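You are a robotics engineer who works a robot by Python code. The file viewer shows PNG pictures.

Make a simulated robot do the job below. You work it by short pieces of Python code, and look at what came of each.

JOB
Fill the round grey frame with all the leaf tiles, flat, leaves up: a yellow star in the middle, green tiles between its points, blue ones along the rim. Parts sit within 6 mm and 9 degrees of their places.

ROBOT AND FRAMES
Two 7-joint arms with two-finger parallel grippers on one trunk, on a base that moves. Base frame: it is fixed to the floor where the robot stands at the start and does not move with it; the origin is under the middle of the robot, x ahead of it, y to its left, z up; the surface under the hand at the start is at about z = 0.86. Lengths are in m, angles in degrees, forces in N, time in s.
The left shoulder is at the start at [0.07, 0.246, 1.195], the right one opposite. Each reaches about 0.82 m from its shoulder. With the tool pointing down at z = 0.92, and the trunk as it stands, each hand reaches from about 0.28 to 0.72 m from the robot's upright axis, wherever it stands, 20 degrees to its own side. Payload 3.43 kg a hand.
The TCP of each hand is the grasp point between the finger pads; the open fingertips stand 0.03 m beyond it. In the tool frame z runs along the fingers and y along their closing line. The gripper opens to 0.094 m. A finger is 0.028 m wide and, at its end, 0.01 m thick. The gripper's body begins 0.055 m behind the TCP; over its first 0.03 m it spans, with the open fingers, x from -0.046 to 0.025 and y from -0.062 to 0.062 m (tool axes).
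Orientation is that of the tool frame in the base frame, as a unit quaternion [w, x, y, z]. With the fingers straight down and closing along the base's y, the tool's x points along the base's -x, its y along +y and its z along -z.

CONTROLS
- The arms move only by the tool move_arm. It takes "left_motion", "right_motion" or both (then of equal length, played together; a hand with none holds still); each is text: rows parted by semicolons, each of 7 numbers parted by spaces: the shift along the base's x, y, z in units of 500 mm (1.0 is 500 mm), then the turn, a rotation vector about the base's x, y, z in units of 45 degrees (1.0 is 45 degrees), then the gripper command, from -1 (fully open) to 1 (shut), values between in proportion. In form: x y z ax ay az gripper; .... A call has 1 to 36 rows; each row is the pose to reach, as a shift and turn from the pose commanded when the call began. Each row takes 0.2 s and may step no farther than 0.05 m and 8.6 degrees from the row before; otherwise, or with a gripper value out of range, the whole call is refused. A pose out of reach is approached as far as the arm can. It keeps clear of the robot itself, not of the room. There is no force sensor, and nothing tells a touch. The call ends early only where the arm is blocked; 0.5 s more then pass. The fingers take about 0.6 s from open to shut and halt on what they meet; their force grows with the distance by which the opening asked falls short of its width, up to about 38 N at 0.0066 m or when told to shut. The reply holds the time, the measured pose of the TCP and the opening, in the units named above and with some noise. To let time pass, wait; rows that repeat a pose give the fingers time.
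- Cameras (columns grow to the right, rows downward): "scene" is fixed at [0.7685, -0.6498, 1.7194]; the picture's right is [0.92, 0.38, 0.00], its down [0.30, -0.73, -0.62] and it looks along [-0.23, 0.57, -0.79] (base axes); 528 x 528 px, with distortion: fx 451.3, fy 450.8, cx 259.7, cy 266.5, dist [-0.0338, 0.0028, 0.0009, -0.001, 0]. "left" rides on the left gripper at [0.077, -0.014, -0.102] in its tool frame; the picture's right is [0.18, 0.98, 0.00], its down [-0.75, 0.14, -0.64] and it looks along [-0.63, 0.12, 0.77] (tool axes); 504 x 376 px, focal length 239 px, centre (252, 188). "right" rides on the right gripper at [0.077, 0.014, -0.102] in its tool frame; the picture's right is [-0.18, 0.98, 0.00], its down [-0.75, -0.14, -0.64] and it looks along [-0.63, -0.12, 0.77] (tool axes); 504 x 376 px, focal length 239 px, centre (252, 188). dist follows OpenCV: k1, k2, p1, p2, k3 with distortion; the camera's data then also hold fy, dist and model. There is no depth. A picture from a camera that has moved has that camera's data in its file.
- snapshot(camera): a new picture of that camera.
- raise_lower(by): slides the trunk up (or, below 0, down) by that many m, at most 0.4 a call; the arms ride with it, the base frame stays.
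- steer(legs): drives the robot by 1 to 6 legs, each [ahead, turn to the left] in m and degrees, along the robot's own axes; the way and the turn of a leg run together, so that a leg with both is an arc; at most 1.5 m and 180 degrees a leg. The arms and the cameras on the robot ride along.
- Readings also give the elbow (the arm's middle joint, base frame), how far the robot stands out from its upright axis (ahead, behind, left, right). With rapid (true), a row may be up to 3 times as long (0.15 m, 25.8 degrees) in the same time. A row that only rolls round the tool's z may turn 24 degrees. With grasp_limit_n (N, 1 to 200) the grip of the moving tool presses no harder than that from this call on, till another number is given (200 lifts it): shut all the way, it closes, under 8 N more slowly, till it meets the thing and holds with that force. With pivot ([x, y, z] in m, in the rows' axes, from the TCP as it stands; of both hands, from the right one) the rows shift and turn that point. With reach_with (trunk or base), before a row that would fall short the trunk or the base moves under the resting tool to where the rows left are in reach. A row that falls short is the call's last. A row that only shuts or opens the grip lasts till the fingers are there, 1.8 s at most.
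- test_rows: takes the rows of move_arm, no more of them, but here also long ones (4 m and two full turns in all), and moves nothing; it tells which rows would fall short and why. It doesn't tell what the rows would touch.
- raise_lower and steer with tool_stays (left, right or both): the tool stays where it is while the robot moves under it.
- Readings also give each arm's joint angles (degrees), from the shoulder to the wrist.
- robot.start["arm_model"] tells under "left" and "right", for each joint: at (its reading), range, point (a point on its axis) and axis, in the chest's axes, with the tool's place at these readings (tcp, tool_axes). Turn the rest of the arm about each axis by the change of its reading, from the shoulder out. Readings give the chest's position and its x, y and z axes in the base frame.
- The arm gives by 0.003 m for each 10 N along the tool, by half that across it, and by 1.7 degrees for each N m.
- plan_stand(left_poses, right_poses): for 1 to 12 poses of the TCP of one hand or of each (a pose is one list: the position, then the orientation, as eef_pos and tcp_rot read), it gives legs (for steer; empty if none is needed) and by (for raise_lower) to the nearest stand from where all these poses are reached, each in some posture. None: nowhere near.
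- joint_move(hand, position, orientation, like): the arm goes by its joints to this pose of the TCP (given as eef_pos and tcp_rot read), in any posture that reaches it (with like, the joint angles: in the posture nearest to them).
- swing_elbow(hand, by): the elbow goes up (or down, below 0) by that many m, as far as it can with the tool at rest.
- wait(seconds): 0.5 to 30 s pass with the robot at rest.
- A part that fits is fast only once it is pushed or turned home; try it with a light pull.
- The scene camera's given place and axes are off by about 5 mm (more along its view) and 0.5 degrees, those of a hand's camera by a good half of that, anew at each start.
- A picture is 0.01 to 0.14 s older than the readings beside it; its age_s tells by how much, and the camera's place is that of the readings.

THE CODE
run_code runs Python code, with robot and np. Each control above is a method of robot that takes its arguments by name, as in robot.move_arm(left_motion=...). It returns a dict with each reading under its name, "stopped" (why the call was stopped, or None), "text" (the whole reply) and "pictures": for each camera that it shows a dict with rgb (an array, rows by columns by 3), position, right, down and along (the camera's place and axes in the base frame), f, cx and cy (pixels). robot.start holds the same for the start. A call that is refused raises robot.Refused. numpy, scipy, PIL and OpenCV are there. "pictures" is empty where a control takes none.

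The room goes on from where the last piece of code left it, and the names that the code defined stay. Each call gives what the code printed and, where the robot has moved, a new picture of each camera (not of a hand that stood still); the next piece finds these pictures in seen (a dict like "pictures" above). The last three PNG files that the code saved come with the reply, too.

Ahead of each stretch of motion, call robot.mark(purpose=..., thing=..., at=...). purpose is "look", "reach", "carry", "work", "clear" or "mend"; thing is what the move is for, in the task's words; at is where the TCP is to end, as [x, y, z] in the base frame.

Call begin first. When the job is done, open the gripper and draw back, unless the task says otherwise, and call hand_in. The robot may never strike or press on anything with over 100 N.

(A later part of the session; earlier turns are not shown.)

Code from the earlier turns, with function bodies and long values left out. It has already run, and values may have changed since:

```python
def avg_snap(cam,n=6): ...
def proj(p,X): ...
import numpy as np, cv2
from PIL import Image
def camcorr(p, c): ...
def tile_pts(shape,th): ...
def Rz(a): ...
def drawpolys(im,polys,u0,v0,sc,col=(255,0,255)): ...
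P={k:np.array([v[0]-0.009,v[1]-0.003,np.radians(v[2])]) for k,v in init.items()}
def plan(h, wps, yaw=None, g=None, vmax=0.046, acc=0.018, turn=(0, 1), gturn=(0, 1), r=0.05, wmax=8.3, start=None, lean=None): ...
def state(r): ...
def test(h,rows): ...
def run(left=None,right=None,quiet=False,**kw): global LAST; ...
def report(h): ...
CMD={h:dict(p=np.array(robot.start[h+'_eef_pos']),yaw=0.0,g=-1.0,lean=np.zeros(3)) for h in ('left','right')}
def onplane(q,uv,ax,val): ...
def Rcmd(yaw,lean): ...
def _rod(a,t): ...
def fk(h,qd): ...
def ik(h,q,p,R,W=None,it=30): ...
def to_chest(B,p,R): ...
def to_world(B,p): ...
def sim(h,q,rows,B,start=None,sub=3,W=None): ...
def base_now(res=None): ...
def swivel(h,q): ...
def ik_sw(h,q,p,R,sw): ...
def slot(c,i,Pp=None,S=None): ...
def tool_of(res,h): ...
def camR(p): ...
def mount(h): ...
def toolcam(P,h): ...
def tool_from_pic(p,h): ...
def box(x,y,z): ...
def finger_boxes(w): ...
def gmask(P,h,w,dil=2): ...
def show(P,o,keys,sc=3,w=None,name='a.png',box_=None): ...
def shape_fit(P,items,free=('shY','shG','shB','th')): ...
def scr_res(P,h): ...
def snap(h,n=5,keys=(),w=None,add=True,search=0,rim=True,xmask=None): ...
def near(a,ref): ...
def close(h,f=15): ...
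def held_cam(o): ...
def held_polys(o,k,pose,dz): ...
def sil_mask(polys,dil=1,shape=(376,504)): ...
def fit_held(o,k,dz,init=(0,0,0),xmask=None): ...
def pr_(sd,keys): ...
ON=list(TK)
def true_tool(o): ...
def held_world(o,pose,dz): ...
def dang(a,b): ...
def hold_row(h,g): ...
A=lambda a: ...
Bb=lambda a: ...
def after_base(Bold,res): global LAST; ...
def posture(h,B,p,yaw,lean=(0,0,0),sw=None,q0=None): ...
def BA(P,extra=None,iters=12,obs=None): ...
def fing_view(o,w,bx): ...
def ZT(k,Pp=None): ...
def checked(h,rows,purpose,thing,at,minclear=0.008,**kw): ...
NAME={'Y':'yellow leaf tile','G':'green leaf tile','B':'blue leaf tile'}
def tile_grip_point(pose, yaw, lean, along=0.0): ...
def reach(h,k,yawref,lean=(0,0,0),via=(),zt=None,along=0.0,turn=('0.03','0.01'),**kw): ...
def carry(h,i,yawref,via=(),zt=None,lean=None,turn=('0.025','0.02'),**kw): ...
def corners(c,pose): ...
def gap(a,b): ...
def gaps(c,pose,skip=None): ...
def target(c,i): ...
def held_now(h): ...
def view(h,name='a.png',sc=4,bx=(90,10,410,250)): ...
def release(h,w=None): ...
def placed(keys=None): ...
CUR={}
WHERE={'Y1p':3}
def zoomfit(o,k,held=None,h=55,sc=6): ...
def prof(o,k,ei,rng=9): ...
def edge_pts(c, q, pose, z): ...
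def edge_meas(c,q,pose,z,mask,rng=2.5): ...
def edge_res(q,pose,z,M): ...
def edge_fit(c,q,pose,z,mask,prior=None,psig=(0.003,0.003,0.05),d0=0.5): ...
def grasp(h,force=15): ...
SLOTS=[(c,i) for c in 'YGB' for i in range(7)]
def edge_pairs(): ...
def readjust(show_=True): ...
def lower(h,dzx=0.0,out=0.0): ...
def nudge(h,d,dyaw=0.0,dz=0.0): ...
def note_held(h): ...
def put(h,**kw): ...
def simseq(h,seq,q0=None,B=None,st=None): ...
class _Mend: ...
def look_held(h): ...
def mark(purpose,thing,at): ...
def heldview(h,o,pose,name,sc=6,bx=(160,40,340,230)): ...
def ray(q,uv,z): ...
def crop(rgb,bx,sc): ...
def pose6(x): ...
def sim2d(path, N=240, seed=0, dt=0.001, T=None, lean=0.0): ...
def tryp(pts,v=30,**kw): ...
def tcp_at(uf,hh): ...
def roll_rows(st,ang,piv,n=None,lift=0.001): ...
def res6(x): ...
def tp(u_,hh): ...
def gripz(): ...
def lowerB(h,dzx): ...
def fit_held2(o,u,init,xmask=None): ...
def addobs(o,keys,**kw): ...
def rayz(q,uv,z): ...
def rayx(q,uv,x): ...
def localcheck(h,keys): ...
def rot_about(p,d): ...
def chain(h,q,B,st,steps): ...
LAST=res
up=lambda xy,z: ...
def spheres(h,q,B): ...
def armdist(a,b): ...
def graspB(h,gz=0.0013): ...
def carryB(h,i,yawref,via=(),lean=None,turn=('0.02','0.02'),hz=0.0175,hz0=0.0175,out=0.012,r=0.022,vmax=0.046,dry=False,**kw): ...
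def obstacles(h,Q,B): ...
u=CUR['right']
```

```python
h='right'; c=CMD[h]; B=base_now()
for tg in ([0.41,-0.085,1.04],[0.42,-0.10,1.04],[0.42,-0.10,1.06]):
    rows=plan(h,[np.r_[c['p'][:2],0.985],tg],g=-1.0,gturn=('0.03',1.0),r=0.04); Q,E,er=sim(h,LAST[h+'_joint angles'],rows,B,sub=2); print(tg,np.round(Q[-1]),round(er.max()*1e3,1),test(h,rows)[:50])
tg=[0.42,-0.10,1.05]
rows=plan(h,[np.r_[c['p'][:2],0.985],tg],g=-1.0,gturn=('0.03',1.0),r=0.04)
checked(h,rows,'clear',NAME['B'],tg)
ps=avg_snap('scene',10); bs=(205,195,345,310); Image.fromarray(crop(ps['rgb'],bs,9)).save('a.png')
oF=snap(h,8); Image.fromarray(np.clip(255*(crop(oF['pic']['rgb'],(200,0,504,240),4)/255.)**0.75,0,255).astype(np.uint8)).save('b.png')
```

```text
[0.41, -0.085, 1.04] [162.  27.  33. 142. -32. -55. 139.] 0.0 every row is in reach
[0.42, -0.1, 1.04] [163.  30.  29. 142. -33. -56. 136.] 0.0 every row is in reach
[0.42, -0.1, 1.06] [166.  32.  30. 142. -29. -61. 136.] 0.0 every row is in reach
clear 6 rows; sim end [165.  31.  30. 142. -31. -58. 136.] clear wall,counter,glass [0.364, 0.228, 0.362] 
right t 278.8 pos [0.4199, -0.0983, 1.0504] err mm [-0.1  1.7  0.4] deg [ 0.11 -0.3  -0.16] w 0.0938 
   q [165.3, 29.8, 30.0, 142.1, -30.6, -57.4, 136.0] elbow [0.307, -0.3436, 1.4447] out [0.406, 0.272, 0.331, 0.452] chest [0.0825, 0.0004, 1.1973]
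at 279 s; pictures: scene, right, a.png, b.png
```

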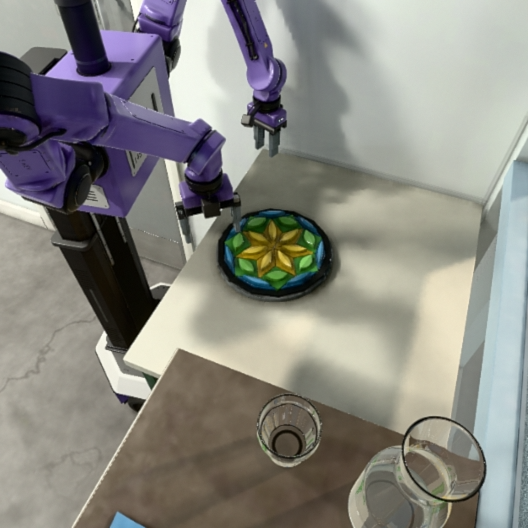

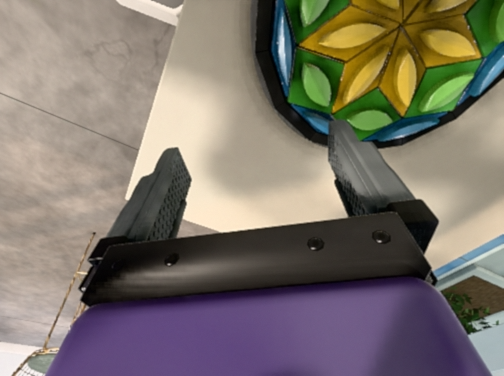

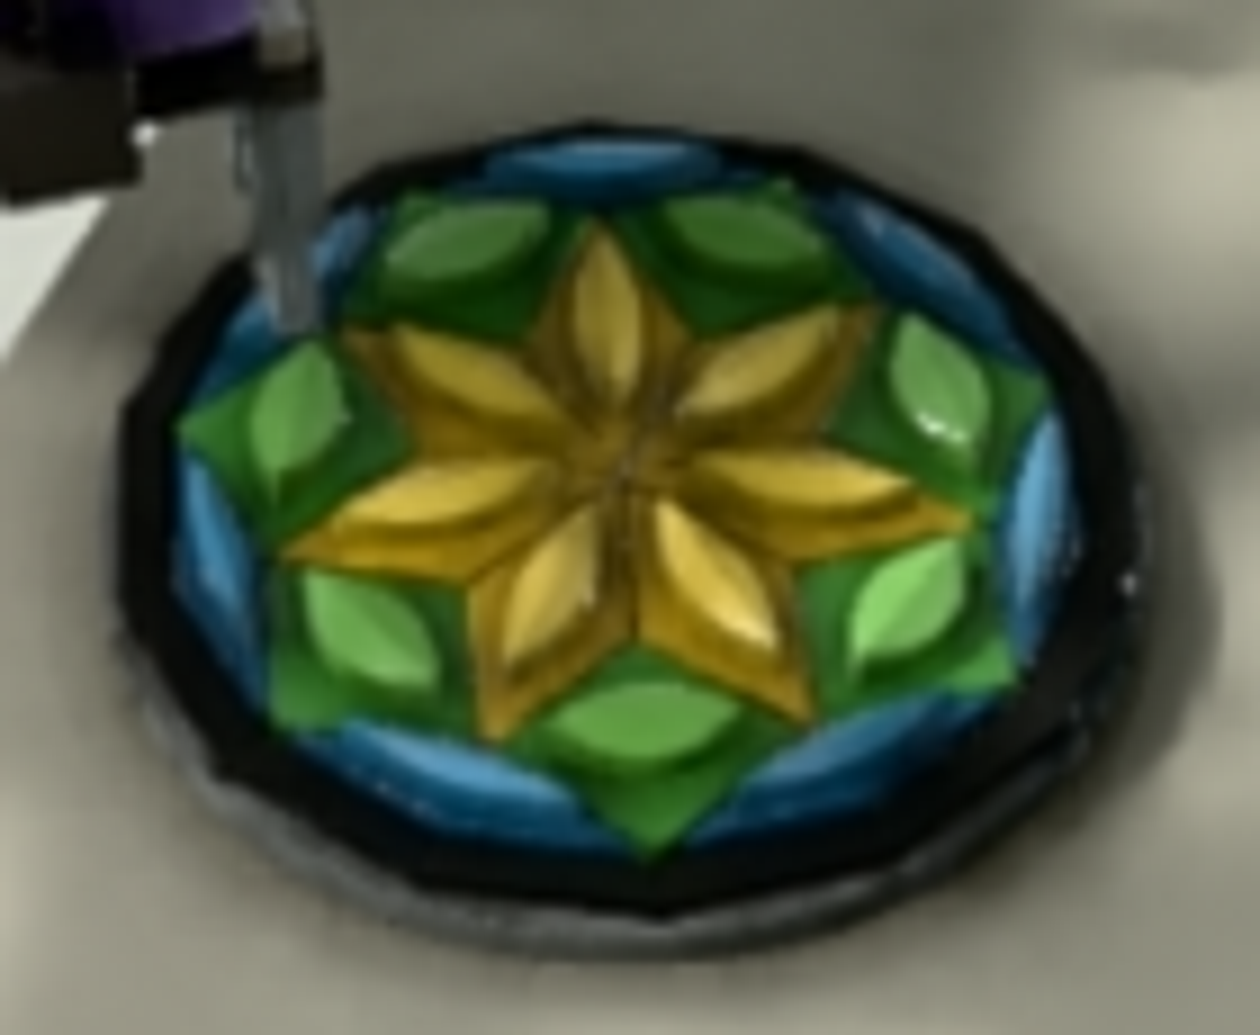

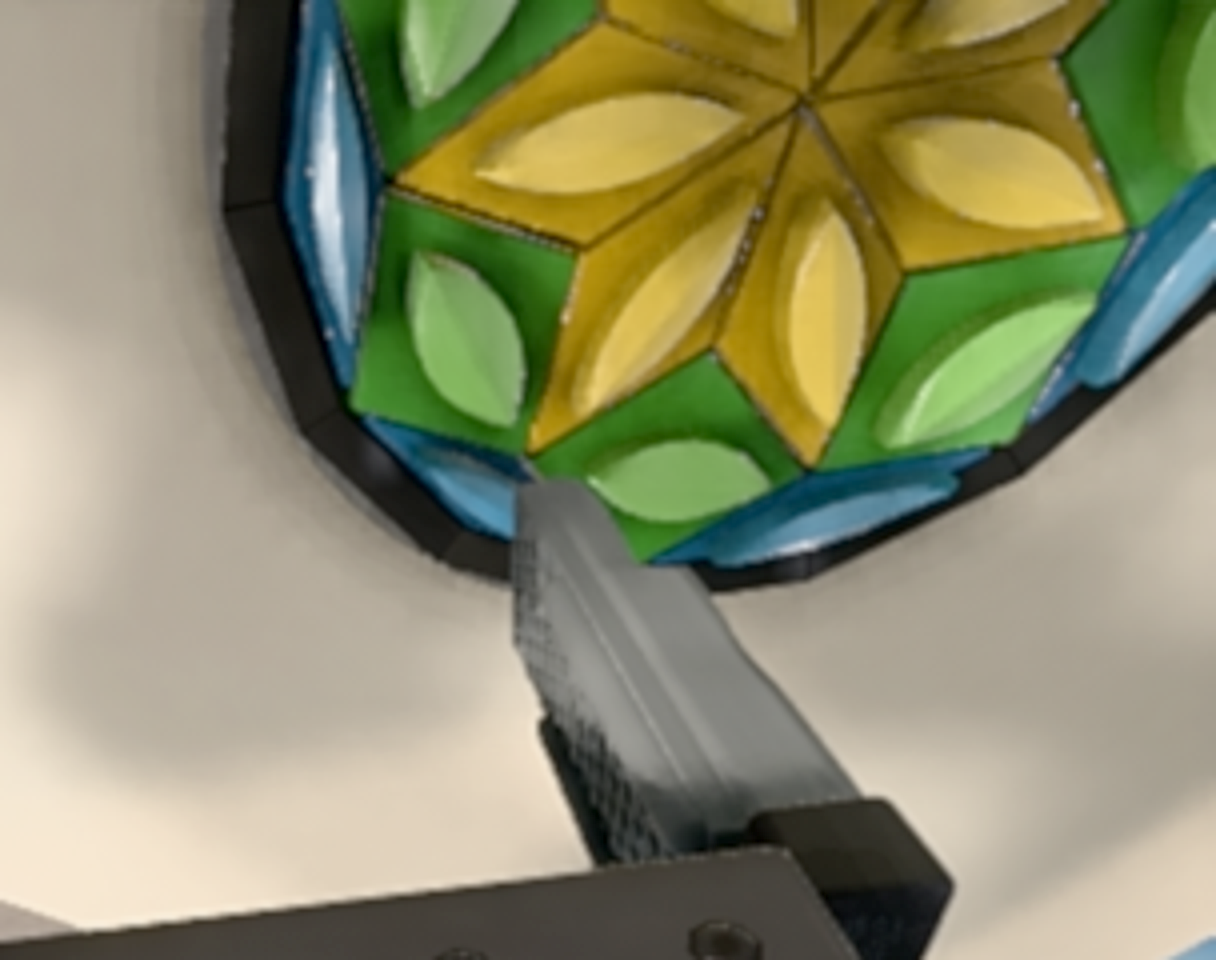

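```python
addobs(oF,[j for j in ON if j.endswith('p')]); BA(P,iters=4)
dev=np.array([[np.linalg.norm((P[j]-slot(j[0],WHERE[j]))[:2])*1e3,abs(np.degrees(dang(P[j][2],slot(j[0],WHERE[j])[2])))] for j in ON])
print(len(ON),sorted((j[0],WHERE[j]) for j in ON)); print('largest offset mm, deg',np.round(dev.max(0),1))
qs=camcorr(ps,P['c_scene']); sc=9; im=crop(ps['rgb'],bs,sc); im=np.clip(255*(im/255.)**0.75,0,255).astype(np.uint8)
for cc,i in SLOTS:
    s=slot(cc,i); drawpolys(im,[proj(qs,w@Rz(s[2]).T+[s[0],s[1],ZT('p')]) for w in tile_pts(P['sh'+cc],P['th'])],bs[0],bs[1],sc,(255,0,255))
Image.fromarray(im).save('a.png')
Image.fromarray(np.hstack([robot.start['pictures']['scene']['rgb'],np.clip(ps['rgb'],0,255).astype(np.uint8)])).save('b.png')
```

```text
21 [('B', 0), ('B', 1), ('B', 2), ('B', 3), ('B', 4), ('B', 5), ('B', 6), ('G', 0), ('G', 1), ('G', 2), ('G', 3), ('G', 4), ('G', 5), ('G', 6), ('Y', 0), ('Y', 1), ('Y', 2), ('Y', 3), ('Y', 4), ('Y', 5), ('Y', 6)]
largest offset mm, deg [2.3 1.2]
at 279 s; pictures: a.png, b.png
```

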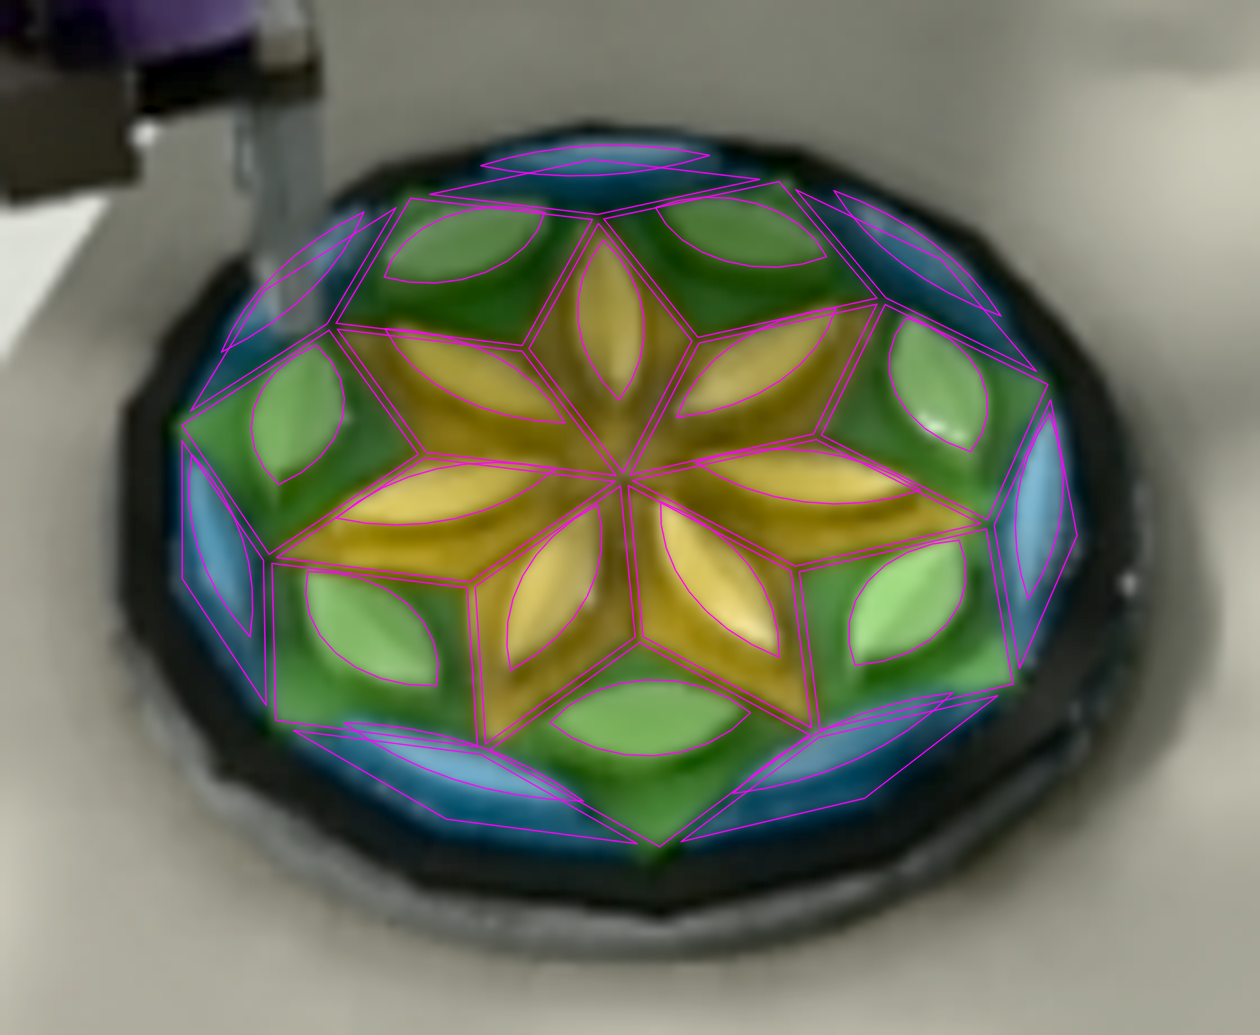

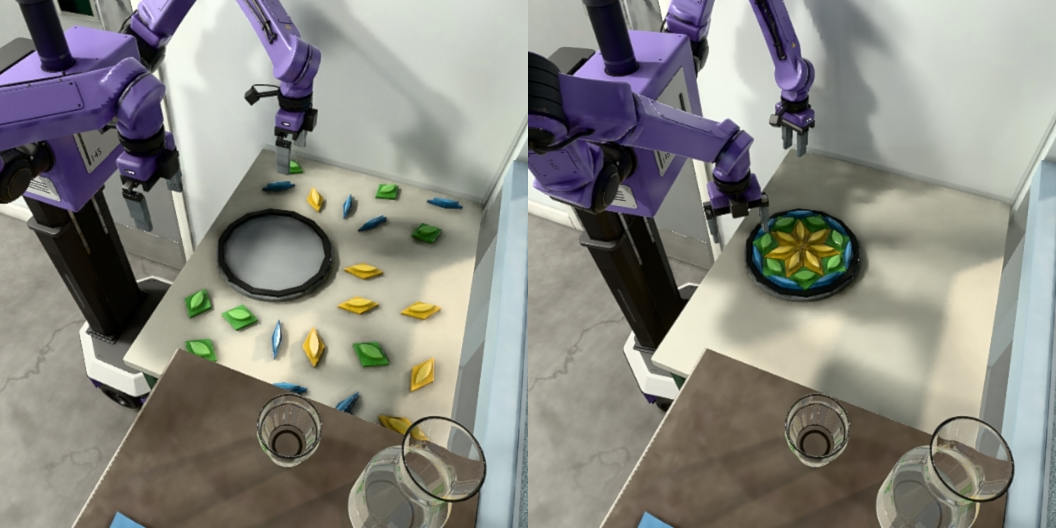

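Request:
hand_in()

```text
Handed in.
```

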